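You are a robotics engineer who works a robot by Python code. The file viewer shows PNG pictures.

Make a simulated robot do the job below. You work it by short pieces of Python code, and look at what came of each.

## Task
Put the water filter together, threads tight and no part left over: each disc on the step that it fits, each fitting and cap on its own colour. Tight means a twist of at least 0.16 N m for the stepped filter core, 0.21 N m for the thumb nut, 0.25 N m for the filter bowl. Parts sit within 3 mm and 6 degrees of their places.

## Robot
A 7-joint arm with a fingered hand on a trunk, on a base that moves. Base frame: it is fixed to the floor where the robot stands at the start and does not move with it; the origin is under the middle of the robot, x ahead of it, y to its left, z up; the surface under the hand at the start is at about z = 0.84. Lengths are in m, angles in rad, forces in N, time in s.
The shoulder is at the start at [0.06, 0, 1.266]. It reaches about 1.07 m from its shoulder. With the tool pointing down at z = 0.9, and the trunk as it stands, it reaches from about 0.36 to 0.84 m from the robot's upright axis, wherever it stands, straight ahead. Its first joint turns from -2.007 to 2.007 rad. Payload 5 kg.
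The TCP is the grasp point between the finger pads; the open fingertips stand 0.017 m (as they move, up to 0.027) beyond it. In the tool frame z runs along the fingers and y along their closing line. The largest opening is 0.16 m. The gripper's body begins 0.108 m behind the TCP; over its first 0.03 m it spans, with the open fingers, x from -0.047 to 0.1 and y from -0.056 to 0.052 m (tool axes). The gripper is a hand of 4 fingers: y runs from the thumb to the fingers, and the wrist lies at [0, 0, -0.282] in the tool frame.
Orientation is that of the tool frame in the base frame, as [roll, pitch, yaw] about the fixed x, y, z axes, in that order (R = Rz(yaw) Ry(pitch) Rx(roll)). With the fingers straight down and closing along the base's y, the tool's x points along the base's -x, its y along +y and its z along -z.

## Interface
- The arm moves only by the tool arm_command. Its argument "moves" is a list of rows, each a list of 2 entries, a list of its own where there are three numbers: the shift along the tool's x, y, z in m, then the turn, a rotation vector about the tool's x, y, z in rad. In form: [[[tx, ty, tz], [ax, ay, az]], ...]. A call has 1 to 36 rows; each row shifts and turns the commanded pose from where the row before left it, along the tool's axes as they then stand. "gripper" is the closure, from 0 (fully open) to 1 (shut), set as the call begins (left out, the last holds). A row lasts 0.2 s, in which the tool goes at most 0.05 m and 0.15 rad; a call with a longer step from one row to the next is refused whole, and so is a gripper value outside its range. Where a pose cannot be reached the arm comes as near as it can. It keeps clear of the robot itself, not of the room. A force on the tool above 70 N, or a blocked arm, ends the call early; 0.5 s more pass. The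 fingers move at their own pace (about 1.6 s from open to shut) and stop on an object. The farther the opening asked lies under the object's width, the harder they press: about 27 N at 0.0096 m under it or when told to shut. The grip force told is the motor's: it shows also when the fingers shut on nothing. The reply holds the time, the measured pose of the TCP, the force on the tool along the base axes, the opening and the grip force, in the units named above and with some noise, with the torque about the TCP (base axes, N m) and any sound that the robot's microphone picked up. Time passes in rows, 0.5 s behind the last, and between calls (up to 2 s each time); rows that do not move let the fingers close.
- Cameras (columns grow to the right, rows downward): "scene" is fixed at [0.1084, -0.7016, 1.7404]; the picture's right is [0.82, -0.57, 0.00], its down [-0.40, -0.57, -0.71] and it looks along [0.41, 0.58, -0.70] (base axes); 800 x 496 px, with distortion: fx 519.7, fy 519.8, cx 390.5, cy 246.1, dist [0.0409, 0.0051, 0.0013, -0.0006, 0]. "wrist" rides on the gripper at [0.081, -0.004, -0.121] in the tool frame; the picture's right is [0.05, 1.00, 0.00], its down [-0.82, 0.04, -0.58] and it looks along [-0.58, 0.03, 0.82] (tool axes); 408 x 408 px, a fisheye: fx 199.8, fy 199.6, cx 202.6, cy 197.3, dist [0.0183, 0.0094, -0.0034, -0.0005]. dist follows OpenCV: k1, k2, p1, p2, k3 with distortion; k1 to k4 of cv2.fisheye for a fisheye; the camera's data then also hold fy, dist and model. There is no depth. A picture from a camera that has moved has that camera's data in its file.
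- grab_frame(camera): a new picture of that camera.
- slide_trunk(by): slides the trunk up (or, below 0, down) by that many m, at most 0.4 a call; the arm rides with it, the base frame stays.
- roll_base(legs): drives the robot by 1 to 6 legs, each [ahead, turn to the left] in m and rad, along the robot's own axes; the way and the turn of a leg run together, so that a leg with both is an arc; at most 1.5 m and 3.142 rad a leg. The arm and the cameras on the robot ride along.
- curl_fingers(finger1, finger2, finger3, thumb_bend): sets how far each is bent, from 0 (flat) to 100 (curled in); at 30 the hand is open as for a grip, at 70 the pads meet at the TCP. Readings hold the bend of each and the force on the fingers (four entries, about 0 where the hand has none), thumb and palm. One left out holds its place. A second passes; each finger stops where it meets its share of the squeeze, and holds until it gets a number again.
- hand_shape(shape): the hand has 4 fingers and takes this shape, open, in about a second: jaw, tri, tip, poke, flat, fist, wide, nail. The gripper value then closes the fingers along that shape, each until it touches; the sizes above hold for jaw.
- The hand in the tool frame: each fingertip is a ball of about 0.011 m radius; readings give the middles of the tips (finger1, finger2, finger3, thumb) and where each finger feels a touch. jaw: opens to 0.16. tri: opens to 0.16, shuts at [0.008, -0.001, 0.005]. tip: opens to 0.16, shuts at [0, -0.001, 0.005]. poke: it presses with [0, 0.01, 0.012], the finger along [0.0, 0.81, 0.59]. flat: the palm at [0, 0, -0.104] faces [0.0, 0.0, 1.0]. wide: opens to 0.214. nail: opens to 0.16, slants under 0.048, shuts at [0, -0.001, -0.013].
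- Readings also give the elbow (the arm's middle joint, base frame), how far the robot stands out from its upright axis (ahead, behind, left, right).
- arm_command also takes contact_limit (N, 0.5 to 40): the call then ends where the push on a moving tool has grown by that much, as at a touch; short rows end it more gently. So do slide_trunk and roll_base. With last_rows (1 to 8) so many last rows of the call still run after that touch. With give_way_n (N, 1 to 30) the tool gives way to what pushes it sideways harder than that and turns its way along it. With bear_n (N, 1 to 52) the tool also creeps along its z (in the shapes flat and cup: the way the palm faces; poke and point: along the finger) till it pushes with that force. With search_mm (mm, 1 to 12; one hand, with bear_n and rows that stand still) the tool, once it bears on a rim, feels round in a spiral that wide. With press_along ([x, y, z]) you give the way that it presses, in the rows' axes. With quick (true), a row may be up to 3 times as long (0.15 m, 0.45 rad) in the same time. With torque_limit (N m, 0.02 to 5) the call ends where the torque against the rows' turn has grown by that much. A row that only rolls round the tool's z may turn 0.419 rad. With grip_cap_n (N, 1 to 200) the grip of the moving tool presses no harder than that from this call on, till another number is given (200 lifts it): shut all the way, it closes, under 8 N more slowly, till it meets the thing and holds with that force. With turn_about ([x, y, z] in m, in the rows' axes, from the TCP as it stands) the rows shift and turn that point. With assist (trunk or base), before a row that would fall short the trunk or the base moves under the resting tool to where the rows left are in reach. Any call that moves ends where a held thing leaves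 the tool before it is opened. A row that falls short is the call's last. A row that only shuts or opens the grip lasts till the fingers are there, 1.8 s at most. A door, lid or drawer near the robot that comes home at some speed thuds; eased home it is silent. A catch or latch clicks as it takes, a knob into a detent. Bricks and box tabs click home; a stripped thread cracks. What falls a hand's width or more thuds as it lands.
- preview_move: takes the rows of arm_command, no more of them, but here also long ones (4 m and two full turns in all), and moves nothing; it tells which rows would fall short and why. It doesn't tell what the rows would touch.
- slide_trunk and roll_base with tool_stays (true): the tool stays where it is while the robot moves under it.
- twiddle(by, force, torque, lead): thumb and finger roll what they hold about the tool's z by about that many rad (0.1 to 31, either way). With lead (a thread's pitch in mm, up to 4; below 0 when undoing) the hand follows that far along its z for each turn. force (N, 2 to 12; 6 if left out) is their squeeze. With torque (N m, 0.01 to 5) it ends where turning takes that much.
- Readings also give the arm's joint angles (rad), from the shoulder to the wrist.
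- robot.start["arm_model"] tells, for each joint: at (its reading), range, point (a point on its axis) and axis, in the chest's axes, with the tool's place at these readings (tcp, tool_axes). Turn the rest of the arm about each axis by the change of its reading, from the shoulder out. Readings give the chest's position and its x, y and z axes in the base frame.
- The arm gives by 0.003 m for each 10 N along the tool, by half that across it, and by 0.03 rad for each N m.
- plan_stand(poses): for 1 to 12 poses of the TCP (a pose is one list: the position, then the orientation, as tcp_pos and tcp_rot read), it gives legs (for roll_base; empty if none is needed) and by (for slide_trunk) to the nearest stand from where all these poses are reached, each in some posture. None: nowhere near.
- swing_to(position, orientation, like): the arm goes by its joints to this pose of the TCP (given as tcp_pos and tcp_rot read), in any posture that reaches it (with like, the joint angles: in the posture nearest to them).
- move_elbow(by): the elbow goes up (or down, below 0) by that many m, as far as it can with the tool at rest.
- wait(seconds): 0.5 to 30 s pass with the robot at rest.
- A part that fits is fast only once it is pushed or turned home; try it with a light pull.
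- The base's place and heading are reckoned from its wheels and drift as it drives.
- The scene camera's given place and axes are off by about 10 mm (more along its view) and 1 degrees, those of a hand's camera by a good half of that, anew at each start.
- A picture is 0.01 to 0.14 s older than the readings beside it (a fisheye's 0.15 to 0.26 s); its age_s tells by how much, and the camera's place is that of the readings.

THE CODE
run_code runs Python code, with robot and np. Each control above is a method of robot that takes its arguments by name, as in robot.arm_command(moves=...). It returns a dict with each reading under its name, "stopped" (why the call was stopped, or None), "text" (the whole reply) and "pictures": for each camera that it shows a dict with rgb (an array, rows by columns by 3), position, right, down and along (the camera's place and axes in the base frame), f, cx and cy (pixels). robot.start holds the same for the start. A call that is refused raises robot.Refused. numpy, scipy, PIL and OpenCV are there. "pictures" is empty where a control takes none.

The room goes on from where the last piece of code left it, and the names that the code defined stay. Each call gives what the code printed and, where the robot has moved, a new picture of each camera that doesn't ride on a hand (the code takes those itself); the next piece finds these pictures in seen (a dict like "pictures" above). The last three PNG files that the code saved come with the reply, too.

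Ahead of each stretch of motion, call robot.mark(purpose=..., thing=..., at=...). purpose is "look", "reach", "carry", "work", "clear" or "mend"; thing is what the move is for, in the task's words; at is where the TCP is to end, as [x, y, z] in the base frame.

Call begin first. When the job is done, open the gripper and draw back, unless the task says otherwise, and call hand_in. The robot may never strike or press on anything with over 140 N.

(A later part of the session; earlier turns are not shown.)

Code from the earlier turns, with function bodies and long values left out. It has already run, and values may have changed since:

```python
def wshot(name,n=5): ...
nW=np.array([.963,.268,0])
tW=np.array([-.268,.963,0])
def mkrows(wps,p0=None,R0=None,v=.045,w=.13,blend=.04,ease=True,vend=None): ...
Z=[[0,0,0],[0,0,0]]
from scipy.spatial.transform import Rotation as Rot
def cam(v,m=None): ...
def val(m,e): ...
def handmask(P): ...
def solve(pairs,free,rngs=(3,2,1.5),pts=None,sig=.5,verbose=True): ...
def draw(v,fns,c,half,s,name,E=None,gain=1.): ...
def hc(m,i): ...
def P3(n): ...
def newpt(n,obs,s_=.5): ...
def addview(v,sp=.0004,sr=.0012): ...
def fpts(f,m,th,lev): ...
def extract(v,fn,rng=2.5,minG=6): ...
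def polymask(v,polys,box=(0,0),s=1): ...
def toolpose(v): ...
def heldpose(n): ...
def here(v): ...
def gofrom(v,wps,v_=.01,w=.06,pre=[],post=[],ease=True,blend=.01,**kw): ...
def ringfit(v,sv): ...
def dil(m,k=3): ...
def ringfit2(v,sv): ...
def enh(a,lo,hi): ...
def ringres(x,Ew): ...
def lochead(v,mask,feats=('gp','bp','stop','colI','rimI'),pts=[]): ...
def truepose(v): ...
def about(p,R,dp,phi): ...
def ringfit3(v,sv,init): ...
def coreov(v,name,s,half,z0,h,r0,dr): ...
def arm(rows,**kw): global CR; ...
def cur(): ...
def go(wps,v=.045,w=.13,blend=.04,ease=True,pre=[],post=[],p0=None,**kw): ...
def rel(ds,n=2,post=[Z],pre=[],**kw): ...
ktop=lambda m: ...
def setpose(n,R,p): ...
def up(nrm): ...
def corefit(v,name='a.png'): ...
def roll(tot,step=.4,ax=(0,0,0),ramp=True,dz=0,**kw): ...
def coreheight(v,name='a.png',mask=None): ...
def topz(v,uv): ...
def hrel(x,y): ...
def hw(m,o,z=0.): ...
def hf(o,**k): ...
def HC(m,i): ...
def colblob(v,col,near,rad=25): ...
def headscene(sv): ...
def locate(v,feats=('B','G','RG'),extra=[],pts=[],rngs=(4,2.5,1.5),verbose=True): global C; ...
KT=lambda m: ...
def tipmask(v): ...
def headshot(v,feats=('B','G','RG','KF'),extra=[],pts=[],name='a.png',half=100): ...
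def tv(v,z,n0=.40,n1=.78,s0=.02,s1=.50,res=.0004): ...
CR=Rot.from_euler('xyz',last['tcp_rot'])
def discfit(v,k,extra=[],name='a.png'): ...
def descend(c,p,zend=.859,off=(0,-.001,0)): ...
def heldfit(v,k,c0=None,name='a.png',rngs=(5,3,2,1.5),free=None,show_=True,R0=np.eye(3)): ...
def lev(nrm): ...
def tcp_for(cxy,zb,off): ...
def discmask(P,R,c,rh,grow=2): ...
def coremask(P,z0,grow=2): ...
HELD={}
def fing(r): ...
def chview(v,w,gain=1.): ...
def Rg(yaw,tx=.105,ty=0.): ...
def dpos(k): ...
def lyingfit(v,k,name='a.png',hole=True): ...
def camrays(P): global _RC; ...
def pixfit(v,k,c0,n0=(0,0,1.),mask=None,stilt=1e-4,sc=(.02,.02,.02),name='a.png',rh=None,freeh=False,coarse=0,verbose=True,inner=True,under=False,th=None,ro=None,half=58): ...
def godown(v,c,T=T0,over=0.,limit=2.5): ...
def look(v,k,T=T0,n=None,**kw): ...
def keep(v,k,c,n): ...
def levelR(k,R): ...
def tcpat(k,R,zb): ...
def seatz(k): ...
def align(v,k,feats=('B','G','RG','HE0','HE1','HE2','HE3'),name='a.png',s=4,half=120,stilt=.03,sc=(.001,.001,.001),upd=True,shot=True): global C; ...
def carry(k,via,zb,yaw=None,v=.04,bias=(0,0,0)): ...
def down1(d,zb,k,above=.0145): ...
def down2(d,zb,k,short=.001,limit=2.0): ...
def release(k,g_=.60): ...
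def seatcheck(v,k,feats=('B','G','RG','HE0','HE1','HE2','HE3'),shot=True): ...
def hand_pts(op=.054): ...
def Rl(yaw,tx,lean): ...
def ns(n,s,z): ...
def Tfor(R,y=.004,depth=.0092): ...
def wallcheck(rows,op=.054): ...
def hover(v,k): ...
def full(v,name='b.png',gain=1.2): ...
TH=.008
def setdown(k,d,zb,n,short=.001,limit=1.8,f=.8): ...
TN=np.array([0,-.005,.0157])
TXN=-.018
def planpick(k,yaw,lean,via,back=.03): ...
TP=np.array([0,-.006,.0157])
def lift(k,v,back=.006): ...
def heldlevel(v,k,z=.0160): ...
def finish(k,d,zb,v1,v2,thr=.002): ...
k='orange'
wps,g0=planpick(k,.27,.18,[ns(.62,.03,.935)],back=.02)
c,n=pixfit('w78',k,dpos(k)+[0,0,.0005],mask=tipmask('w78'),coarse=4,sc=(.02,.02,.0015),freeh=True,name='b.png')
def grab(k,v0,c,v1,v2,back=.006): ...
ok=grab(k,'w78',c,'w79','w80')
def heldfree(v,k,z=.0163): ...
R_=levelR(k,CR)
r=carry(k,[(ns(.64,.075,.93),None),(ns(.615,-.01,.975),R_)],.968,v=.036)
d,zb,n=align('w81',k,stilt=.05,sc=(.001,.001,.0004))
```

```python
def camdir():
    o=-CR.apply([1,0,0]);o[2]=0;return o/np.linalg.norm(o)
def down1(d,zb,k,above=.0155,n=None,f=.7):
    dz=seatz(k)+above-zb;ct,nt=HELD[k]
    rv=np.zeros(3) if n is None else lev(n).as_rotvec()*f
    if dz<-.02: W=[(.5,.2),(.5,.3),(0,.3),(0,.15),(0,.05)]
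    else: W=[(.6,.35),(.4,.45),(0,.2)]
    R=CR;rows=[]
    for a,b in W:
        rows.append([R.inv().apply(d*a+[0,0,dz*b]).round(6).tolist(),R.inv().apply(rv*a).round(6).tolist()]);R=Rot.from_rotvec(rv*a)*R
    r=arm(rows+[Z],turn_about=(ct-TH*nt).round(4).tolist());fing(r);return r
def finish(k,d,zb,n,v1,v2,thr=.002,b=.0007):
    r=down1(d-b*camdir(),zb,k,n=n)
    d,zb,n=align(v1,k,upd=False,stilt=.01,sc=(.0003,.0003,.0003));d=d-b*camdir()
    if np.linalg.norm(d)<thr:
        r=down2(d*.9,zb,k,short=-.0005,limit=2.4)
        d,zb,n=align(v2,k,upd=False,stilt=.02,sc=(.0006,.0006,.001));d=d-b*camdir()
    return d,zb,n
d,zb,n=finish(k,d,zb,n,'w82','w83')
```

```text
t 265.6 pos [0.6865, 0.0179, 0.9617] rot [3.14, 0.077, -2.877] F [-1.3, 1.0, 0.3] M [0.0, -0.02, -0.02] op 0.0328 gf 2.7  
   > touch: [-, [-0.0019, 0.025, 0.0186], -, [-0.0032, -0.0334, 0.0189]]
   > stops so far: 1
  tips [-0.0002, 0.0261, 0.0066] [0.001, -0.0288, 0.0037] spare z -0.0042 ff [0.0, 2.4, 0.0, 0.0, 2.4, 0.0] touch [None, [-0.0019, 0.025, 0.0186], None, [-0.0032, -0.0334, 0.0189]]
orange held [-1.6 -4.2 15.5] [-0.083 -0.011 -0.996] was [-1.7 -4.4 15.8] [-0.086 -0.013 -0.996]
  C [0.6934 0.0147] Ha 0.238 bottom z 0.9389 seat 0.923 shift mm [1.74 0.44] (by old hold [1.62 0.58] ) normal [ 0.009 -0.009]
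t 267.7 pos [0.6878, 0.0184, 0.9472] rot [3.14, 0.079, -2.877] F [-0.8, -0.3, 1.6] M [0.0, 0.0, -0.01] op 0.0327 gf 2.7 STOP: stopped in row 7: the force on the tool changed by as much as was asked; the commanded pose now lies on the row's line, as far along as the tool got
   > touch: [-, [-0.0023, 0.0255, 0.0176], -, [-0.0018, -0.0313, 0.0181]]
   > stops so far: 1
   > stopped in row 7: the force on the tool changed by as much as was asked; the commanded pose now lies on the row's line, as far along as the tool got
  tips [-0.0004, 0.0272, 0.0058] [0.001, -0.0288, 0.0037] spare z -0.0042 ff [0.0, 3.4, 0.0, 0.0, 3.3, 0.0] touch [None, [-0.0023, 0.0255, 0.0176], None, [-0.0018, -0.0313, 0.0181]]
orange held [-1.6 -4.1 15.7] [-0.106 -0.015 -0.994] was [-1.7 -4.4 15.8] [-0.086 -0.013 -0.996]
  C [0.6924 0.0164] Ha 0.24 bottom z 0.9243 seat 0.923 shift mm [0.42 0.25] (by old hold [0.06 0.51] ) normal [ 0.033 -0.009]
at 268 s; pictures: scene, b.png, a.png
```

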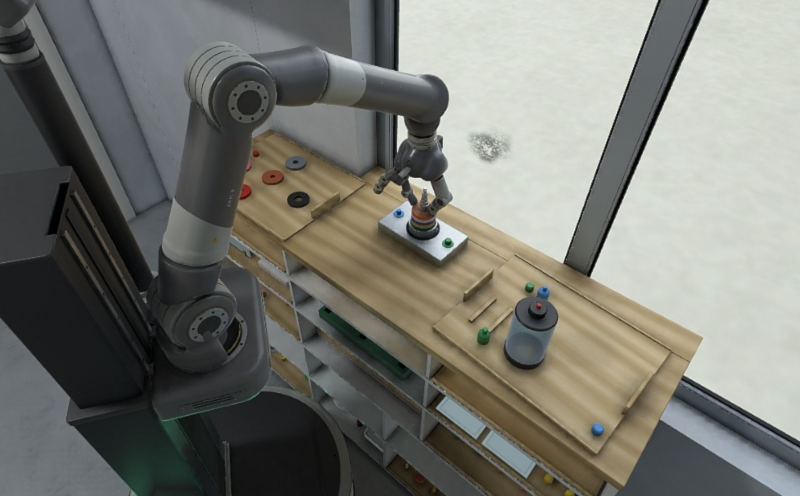

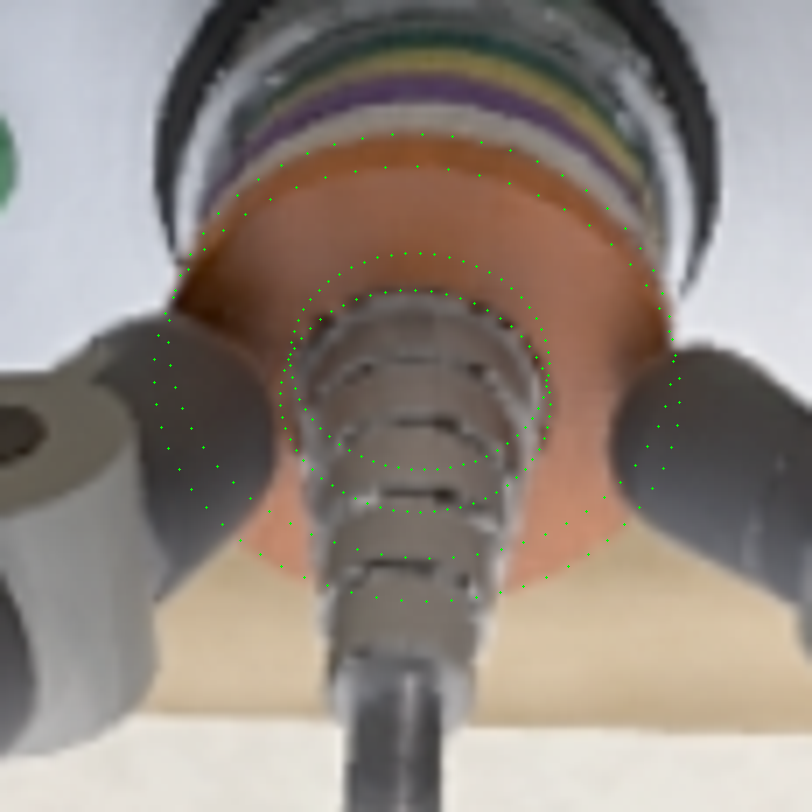

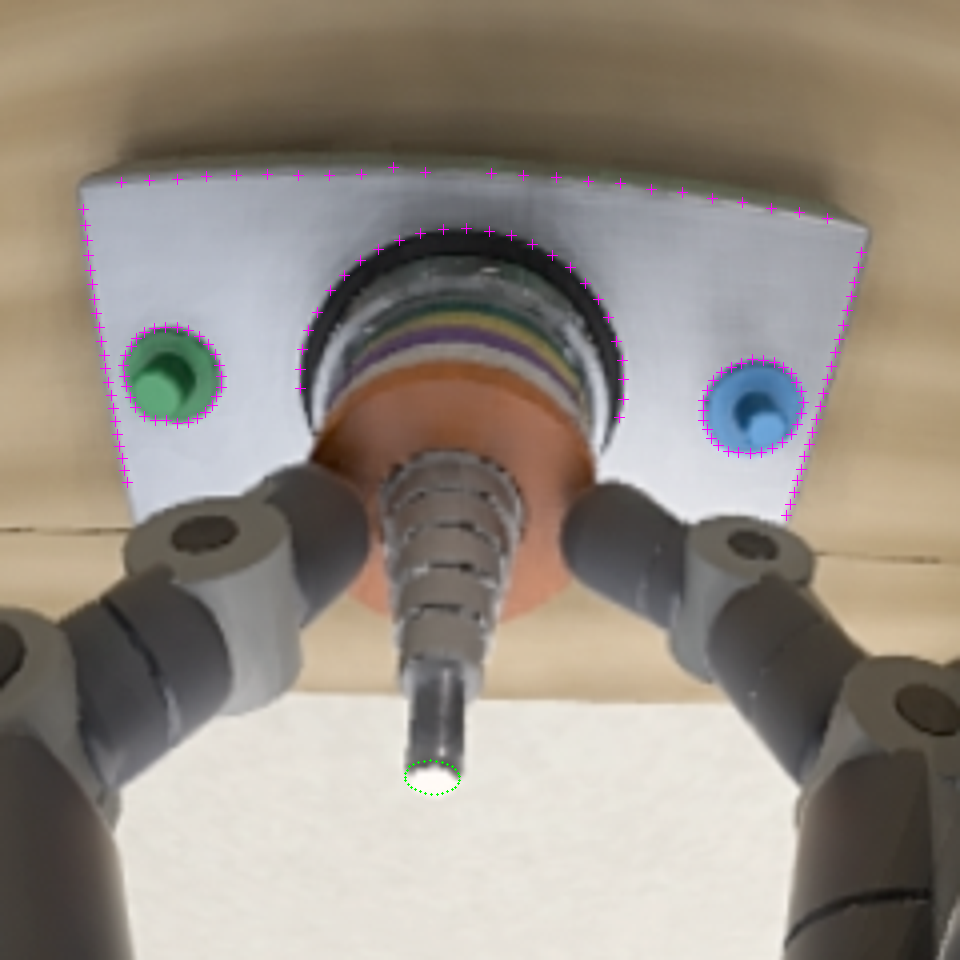

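```python
def nextdisc(kprev,k,yaw,lean,via,v0,v1,back=.015):
    r=release(kprev,.72);seatcheck(v0,kprev)
    wps,g0=planpick(k,yaw,lean,via,back=back)
    robot.mark(purpose='reach',thing=k+' disc',at=g0.round(4).tolist())
    r=go(wps,v=.045,blend=.04,post=[Z]);fing(r);print(r['elbow'],r['joint angles'])
    wshot(v1);addview(v1);c,n=pixfit(v1,k,dpos(k)+[0,0,.0005],mask=tipmask(v1),coarse=5,sc=(.02,.02,.0015),freeh=True,name='b.png');full(v1,'c.png');return c
def planpick(k,yaw,lean,via,back=.03):
    Rk=Rg(yaw,TXN,lean);g0=dpos(k)-Rk.apply(TN);p0=cur()[0];out=-camdir()
    ws=[p0+.07*out+[0,0,max(.955-p0[2],0.)]]+via+[g0+np.r_[-back*nW[:2]-.012*tW[:2],.042],g0+np.r_[-.1*back*nW[:2],.018]]
    L=np.r_[0,np.cumsum(np.linalg.norm(np.diff(ws,axis=0),axis=1))];u=(L/L[-2]).clip(0,1);rv=(Rk*CR.inv()).as_rotvec()
    wps=[(w_,Rot.from_rotvec(rv*u_)*CR) for w_,u_ in zip(ws,u)]
    wallcheck(mkrows(wps,p0,CR,v=.045,blend=.04),.043);return wps,g0
c=nextdisc('orange','pink',.27+np.radians(40),.02,[ns(.565,.05,.94),ns(.54,.27,.925)],'w84','w85');k='pink'
```

```text
t 269.5 pos [0.6871, 0.0182, 0.9555] rot [-3.141, 0.079, -2.877] F [0.2, 0.3, 0.6] M [0.01, 0.0, 0.0] op 0.045 gf 0.1  
   > stops so far: 1
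  tips [-0.0002, 0.0318, 0.0058] [0.0006, -0.0349, 0.0042] spare z -0.0154 ff [0.0, 0.0, 0.0, 0.1, 0.1, 0.0] touch None
orange C [0.6922 0.0158] Ha 0.243 top z 0.9337 want 0.931 off mm [-1.1 -0.4] tilt deg [2.1 1.1]
max n beside wall 0.624 rows 16 every row is in reach
t 273.1 pos [0.424, 0.5258, 0.8856] rot [-3.119, 0.02, -2.174] F [-0.8, -0.7, -0.6] M [0.01, 0.0, 0.01] op 0.045 gf 0.0  
   > stops so far: 1
  tips [0.0003, 0.0331, 0.0059] [0.0006, -0.0349, 0.0042] spare z -0.0154 ff [0.0, 0.1, 0.0, 0.1, 0.0, 0.0] touch None
[0.303, 0.1734, 1.3049] [-1.197, 0.641, 0.374, 1.435, -0.639, 1.295, -1.606]
pink: top in tool [ 1.3 -5.2 30.4] normal in tool [-0.023 -0.023 -0.999] world n [-0. -0.] z 0.8564 | sd [0.3  0.33 0.9 ] [0. 0.] bias 0.15 blur 0.72 hole 26.6 rms 4.3
at 273 s; pictures: scene, a.png, b.png, c.png
```

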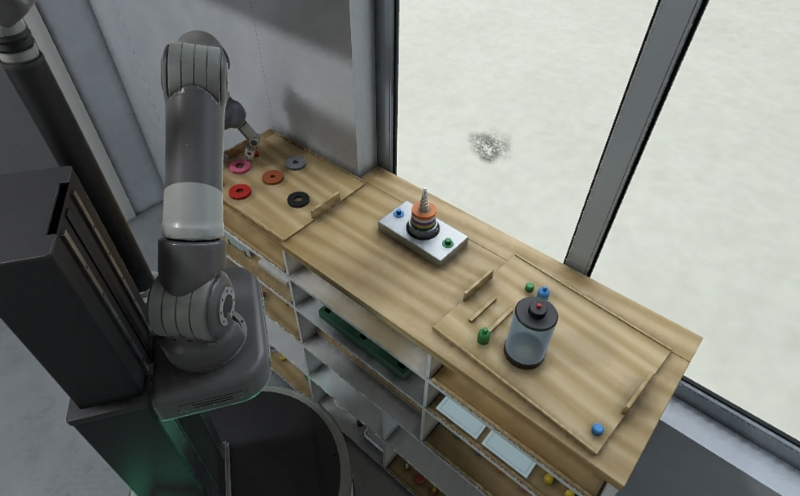

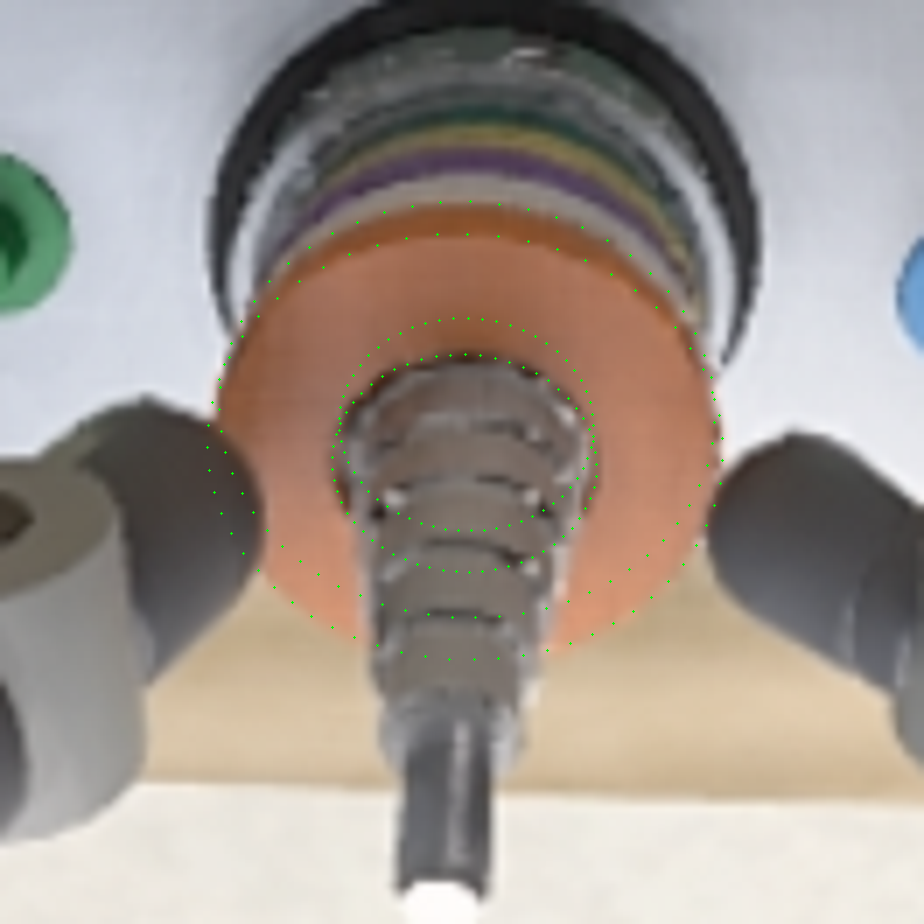

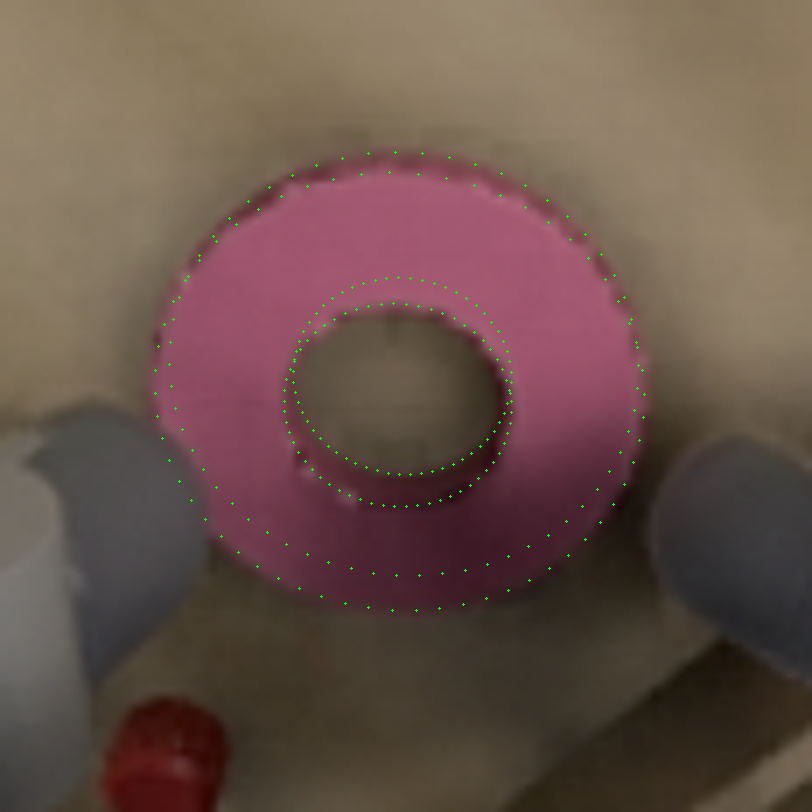

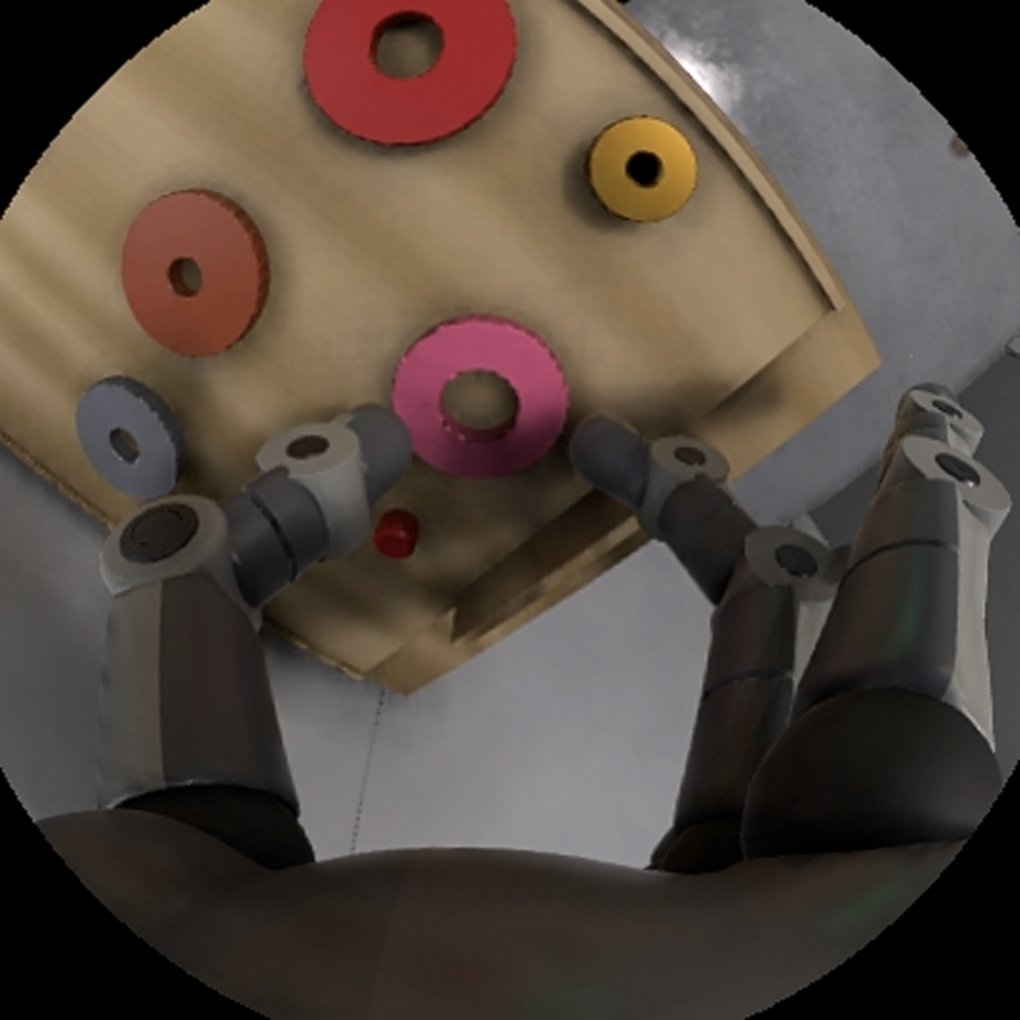

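```python
def grab(k,v0,c,v1,v2,back=.006):
    r=godown(v0,c,TP,over=.004,limit=1.6)
    c,n=look(v1,k,T=TP,coarse=1)
    p,R=here(v1);t=R.inv().apply(c-p)
    if not(r['stopped'] and abs(t[2]-.0153)<.0018 and abs(t[0])<.003): print('NOT CLOSED');return False
    r=arm([Z]*4,gripper=.90,grip_cap_n=5);fing(r);t=r.get('touch')
    if not(t and t[1] and t[3] and t[3][1]<r['fingertips'][3][1]-.0012 and abs(t[3][1]-t[1][1])>.054): print('NOT LIFTED');return False
    r=lift(k,v2,back);heldfree(v2,k);t=r.get('touch');return bool(t and t[1] and t[3])
ok=grab(k,'w85',c,'w86','w87',back=0.002);print(ok)
```

```text
move mm [ -1.   -0.6 -18.7]
t 275.0 pos [0.4229, 0.5266, 0.8687] rot [-3.116, 0.023, -2.173] F [0.8, -0.6, 2.7] M [-0.05, -0.07, -0.01] op 0.0436 gf 0.1 STOP: stopped in row 6: the force on the tool changed by as much as was asked; the commanded pose now lies on the row's line, as far along as the tool got
   > touch: [-, -, -, [0.0, -0.0337, 0.0162]]
   > stops so far: 1
   > stopped in row 6: the force on the tool changed by as much as was asked; the commanded pose now lies on the row's line, as far along as the tool got
  tips [0.0003, 0.0331, 0.0059] [0.0006, -0.0349, 0.0042] spare z -0.0154 ff [0.1, 0.1, 0.0, 0.0, 2.4, 0.0] touch [None, None, None, [0.0, -0.0337, 0.0162]]
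pink: top in tool [-0.1 -7.  15.9] normal in tool [-0.023 -0.026 -0.999] world n [-0. -0.] z 0.8538 | sd [0.14 0.17 0.49] [0. 0.] bias 0.38 blur 0.71 hole 26.4 rms 4.8
t 276.7 pos [0.4233, 0.5256, 0.8713] rot [-3.12, 0.025, -2.174] F [-0.4, 0.2, 2.8] M [0.04, 0.05, -0.01] op 0.0332 gf 5.4  
   > mean force: [0.16, 0.07, 3.02]
   > touch: [-, [-0.0025, 0.0241, 0.0178], -, [0.0028, -0.0317, 0.0182]]
   > stops so far: 1
  tips [-0.0003, 0.026, 0.0057] [-0.0001, -0.0286, 0.004] spare z -0.0034 ff [0.0, 6.1, 0.1, 0.1, 5.4, 0.0] touch [None, [-0.0025, 0.0241, 0.0178], None, [0.0028, -0.0317, 0.0182]]
t 277.9 pos [0.4212, 0.525, 0.8967] rot [-3.118, 0.026, -2.172] F [-1.3, 0.5, 0.3] M [0.02, 0.0, -0.03] op 0.0329 gf 5.4  
   > touch: [-, [-0.0044, 0.025, 0.0182], -, [0.0026, -0.0324, 0.0176]]
   > stops so far: 1
  tips [-0.0003, 0.0267, 0.0057] [-0.0001, -0.0286, 0.004] spare z 0.0009 ff [0.1, 4.7, 0.1, 0.1, 5.1, 0.0] touch [None, [-0.0044, 0.025, 0.0182], None, [0.0026, -0.0324, 0.0176]]
pink: top in tool [ 0.2 -4.  16.3] normal in tool [ 0.002 -0.005 -1.   ] world n [-0.031 -0.01 ] z 0.881 | sd [0.24 0.31 0.82] [0.014 0.013] bias 0.29 blur 0.71 hole 26.4 rms 4.6
pink: top in tool [ 0.2 -4.  16.3] normal in tool [ 0.001 -0.002 -1.   ] world n [-0.033 -0.008] z 0.8811 | sd [0.13 0.15 0.36] [0.013 0.01 ] bias 0.29 blur 0.71 hole 26.4 rms 4.6
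True
at 278 s; pictures: scene, a.png
```

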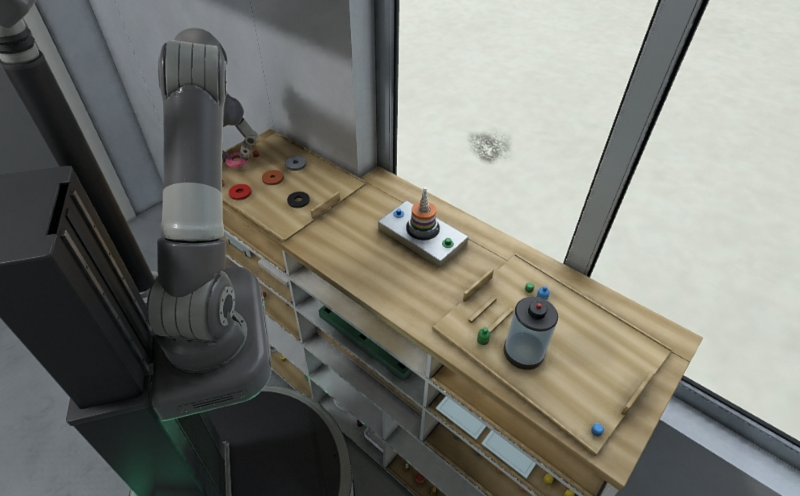

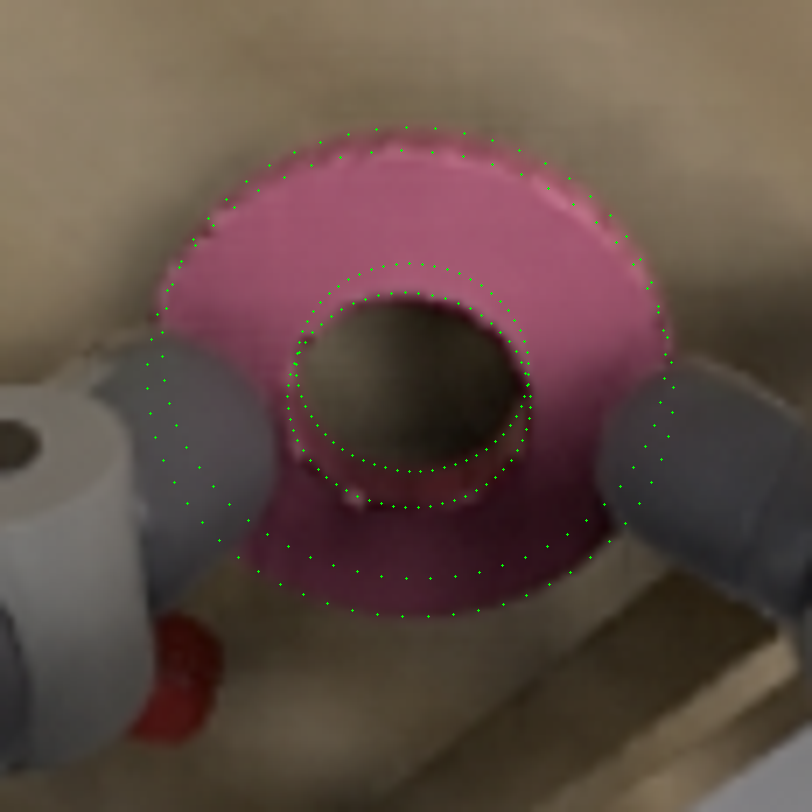

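```python
def carry(k,via,zb,yaw=0.,v=.04):
    R=levelR(k,Rot.from_euler('z',yaw)*CR);p0=cur()[0];hi=tcpat(k,R,1.014);lo=tcpat(k,R,zb)
    ws=[p0]+via+[hi+[-.07,.03,.0],hi+[0,0,.003]]
    L=np.r_[0,np.cumsum(np.linalg.norm(np.diff(ws,axis=0),axis=1))];u=(L/L[-2]).clip(0,1);rv=(R*CR.inv()).as_rotvec()
    wps=[(w_,Rot.from_rotvec(rv*u_)*CR) for w_,u_ in zip(ws[1:],u[1:])]+[(lo,R)]
    r=go(wps,v=v,blend=.014,post=[Z]);fing(r);return r
r=carry(k,[ns(.545,.32,.92),ns(.555,.12,.935),ns(.58,.0,.975)],.982,yaw=-.62)
d,zb,n=align('w88',k,stilt=.05,sc=(.001,.001,.0004))
```

```text
t 282.0 pos [0.6894, 0.0199, 1.0053] rot [-3.139, 0.003, -2.791] F [-1.2, 0.2, -0.4] M [-0.06, -0.02, 0.0] op 0.0333 gf 4.9  
   > touch: [-, [-0.005, 0.0251, 0.0184], -, [0.0024, -0.032, 0.0178]]
   > stops so far: 1
  tips [0.0001, 0.0255, 0.0063] [-0.0001, -0.0286, 0.004] spare z 0.0009 ff [0.1, 4.3, 0.0, 0.0, 4.6, 0.0] touch [None, [-0.005, 0.0251, 0.0184], None, [0.0024, -0.032, 0.0178]]
pink held [-0.  -4.1 15.2] [-0.036 -0.02  -0.999] was [ 0.2 -4.  16.3] [ 0.001 -0.002 -1.   ]
  C [0.6914 0.0166] Ha 0.241 bottom z 0.9816 seat 0.932 shift mm [ 1.8  -0.08] (by old hold [ 1.72 -0.1 ] ) normal [ 0.038 -0.005]
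at 282 s; pictures: scene, b.png, a.png
```

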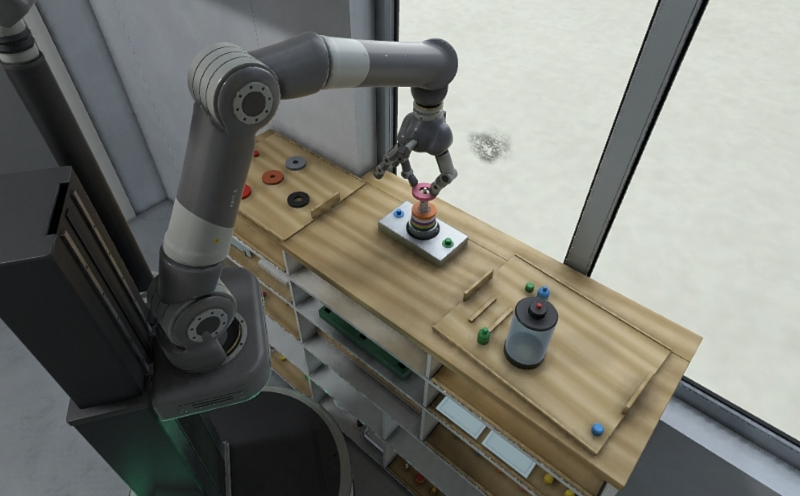

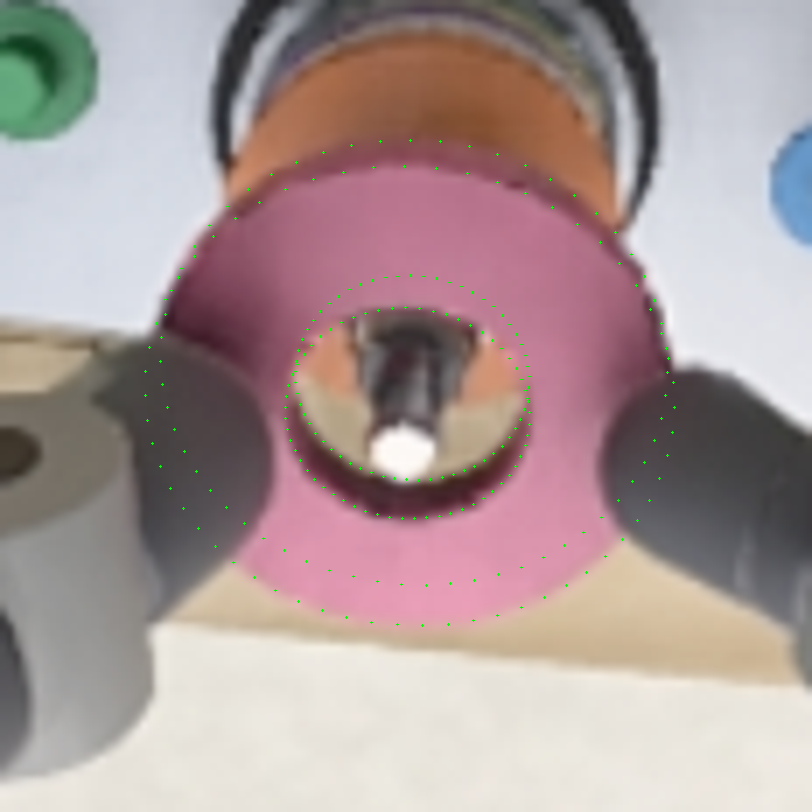

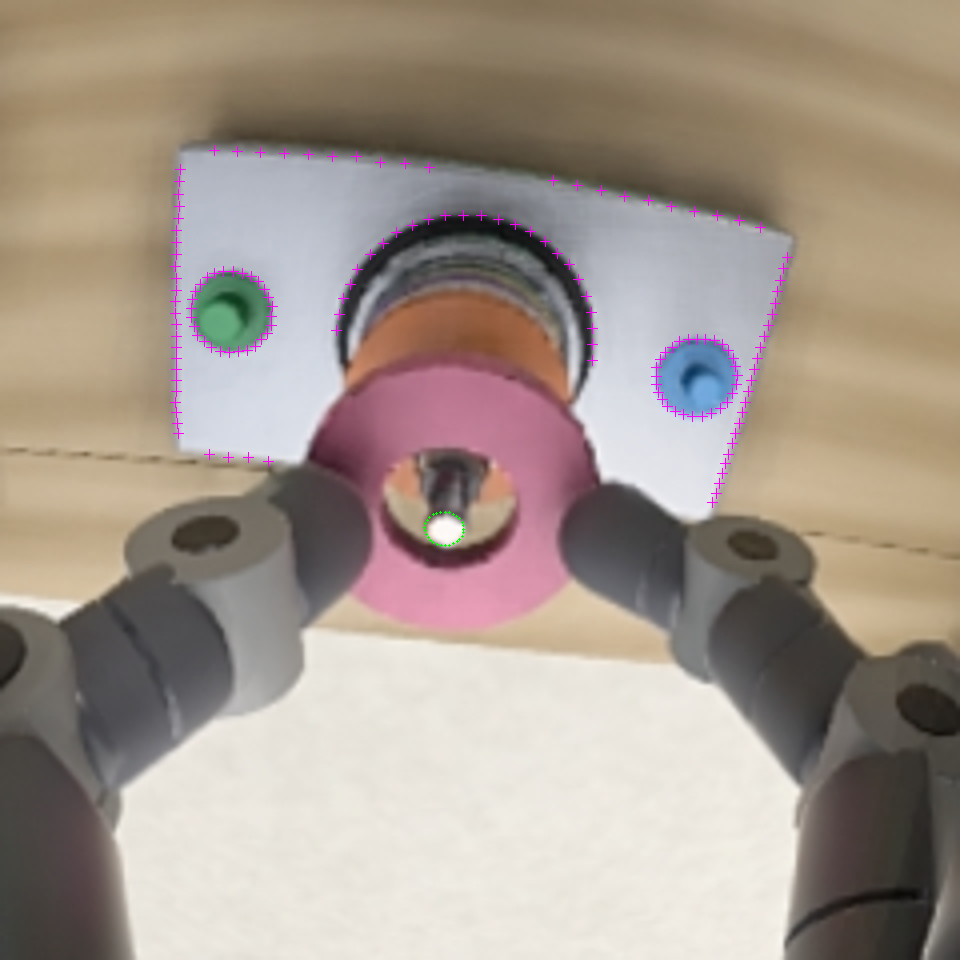

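```python
def nb(n): n=n-.025*camdir();return n/np.linalg.norm(n)
d,zb,n=finish(k,d,zb,nb(n),'w89','w90')
```

```text
t 283.2 pos [0.6891, 0.0196, 0.9706] rot [-3.124, 0.004, -2.792] F [0.6, -0.5, 0.0] M [0.0, 0.0, -0.01] op 0.0333 gf 5.1  
   > touch: [-, [-0.004, 0.0245, 0.0177], -, [0.0023, -0.0325, 0.0182]]
   > stops so far: 1
  tips [0.0001, 0.0255, 0.0063] [-0.0001, -0.0286, 0.004] spare z 0.0009 ff [0.0, 4.3, 0.0, 0.1, 4.6, 0.0] touch [None, [-0.004, 0.0245, 0.0177], None, [0.0023, -0.0325, 0.0182]]
pink held [ 0.2 -4.  14.9] [-0.039 -0.023 -0.999] was [-0.  -4.1 15.2] [-0.036 -0.02  -0.999]
  C [0.6922 0.0179] Ha 0.239 bottom z 0.9494 seat 0.932 shift mm [0.79 1.38] (by old hold [0.48 1.39] ) normal [0.034 0.004]
t 285.5 pos [0.6894, 0.0214, 0.9561] rot [-3.126, 0.004, -2.792] F [-0.3, -0.3, 0.4] M [0.02, 0.02, -0.02] op 0.0334 gf 5.0 STOP: stopped in row 8: the force on the tool changed by as much as was asked; the commanded pose now lies on the row's line, as far along as the tool got
   > touch: [-, [-0.0046, 0.0249, 0.0172], -, [0.0028, -0.031, 0.0174]]
   > stops so far: 1
   > stopped in row 8: the force on the tool changed by as much as was asked; the commanded pose now lies on the row's line, as far along as the tool got
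  tips [0.0001, 0.0255, 0.0063] [-0.0001, -0.0286, 0.004] spare z 0.0009 ff [0.0, 5.3, 0.1, 0.1, 5.0, 0.0] touch [None, [-0.0046, 0.0249, 0.0172], None, [0.0028, -0.031, 0.0174]]
pink held [ 0.2 -4.3 15. ] [-0.051  0.01  -0.999] was [-0.  -4.1 15.2] [-0.036 -0.02  -0.999]
  C [0.6922 0.0153] Ha 0.242 bottom z 0.9336 seat 0.932 shift mm [ 0.53 -0.4 ] (by old hold [ 0.38 -0.9 ] ) normal [0.033 0.041]
at 285 s; pictures: scene, b.png, a.png
```

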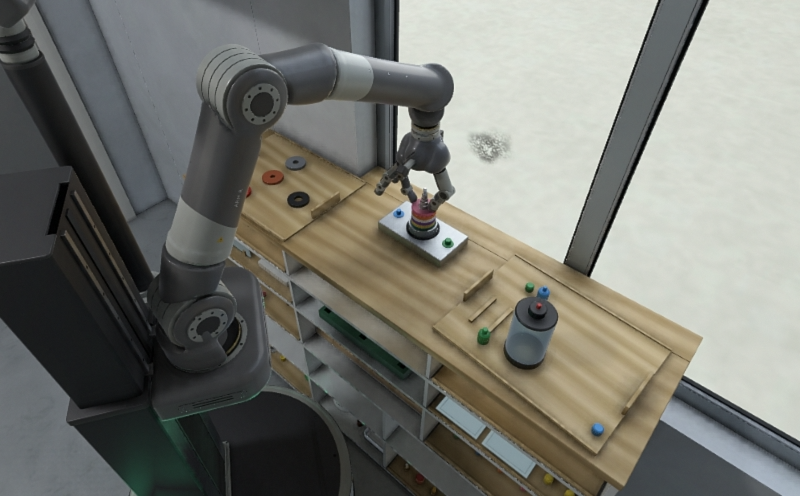

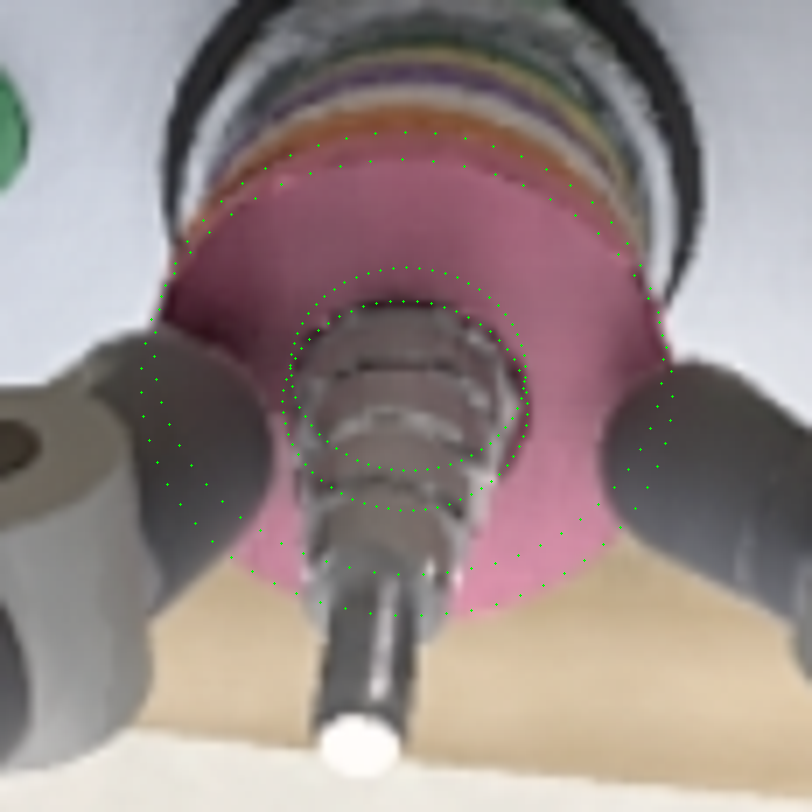

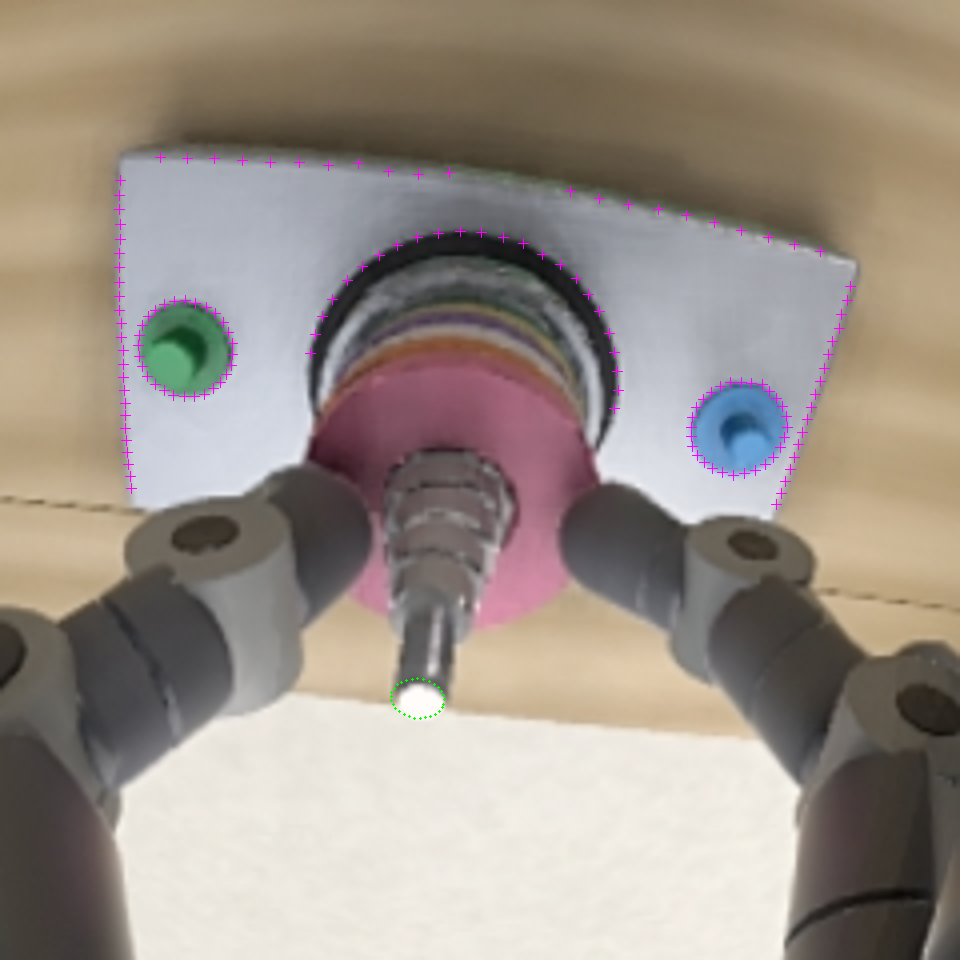

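```python
c=nextdisc('pink','black',.35,.02,[ns(.575,.04,.94)],'w91','w92',back=.005);k='black'
```

```text
t 287.4 pos [0.6909, 0.021, 0.9644] rot [-3.124, 0.004, -2.792] F [-0.4, 0.5, -0.6] M [0.0, -0.02, 0.02] op 0.0461 gf 0.1  
   > stops so far: 1
  tips [0.0008, 0.0339, 0.0051] [0.0007, -0.0353, 0.0044] spare z -0.0134 ff [0.1, 0.0, 0.0, 0.0, 0.0, 0.0] touch None
pink C [0.6932 0.0164] Ha 0.24 top z 0.9425 want 0.94 off mm [-0.8 -0.3] tilt deg [1.7 1.6]
max n beside wall 0.633 rows 11 every row is in reach
t 290.0 pos [0.4953, 0.3067, 0.8887] rot [-3.123, 0.02, -2.797] F [0.5, 0.2, 0.0] M [0.0, -0.06, -0.02] op 0.0461 gf 0.1  
   > stops so far: 1
  tips [0.0008, 0.0339, 0.0051] [0.0007, -0.0353, 0.0044] spare z -0.0134 ff [0.1, 0.0, 0.0, 0.0, 0.1, 0.0] touch None
[0.271, 0.0526, 1.3756] [-0.85, 0.309, 0.307, 1.923, -0.44, 1.077, -1.304]
black: top in tool [-0.8 -3.9 33.3] normal in tool [-0.017 -0.021 -1.   ] world n [0. 0.] z 0.8554 | sd [0.42 0.12 0.9 ] [0. 0.] bias -0.02 blur 0.67 hole 23.1 rms 3.6
at 290 s; pictures: scene, a.png, b.png, c.png
```

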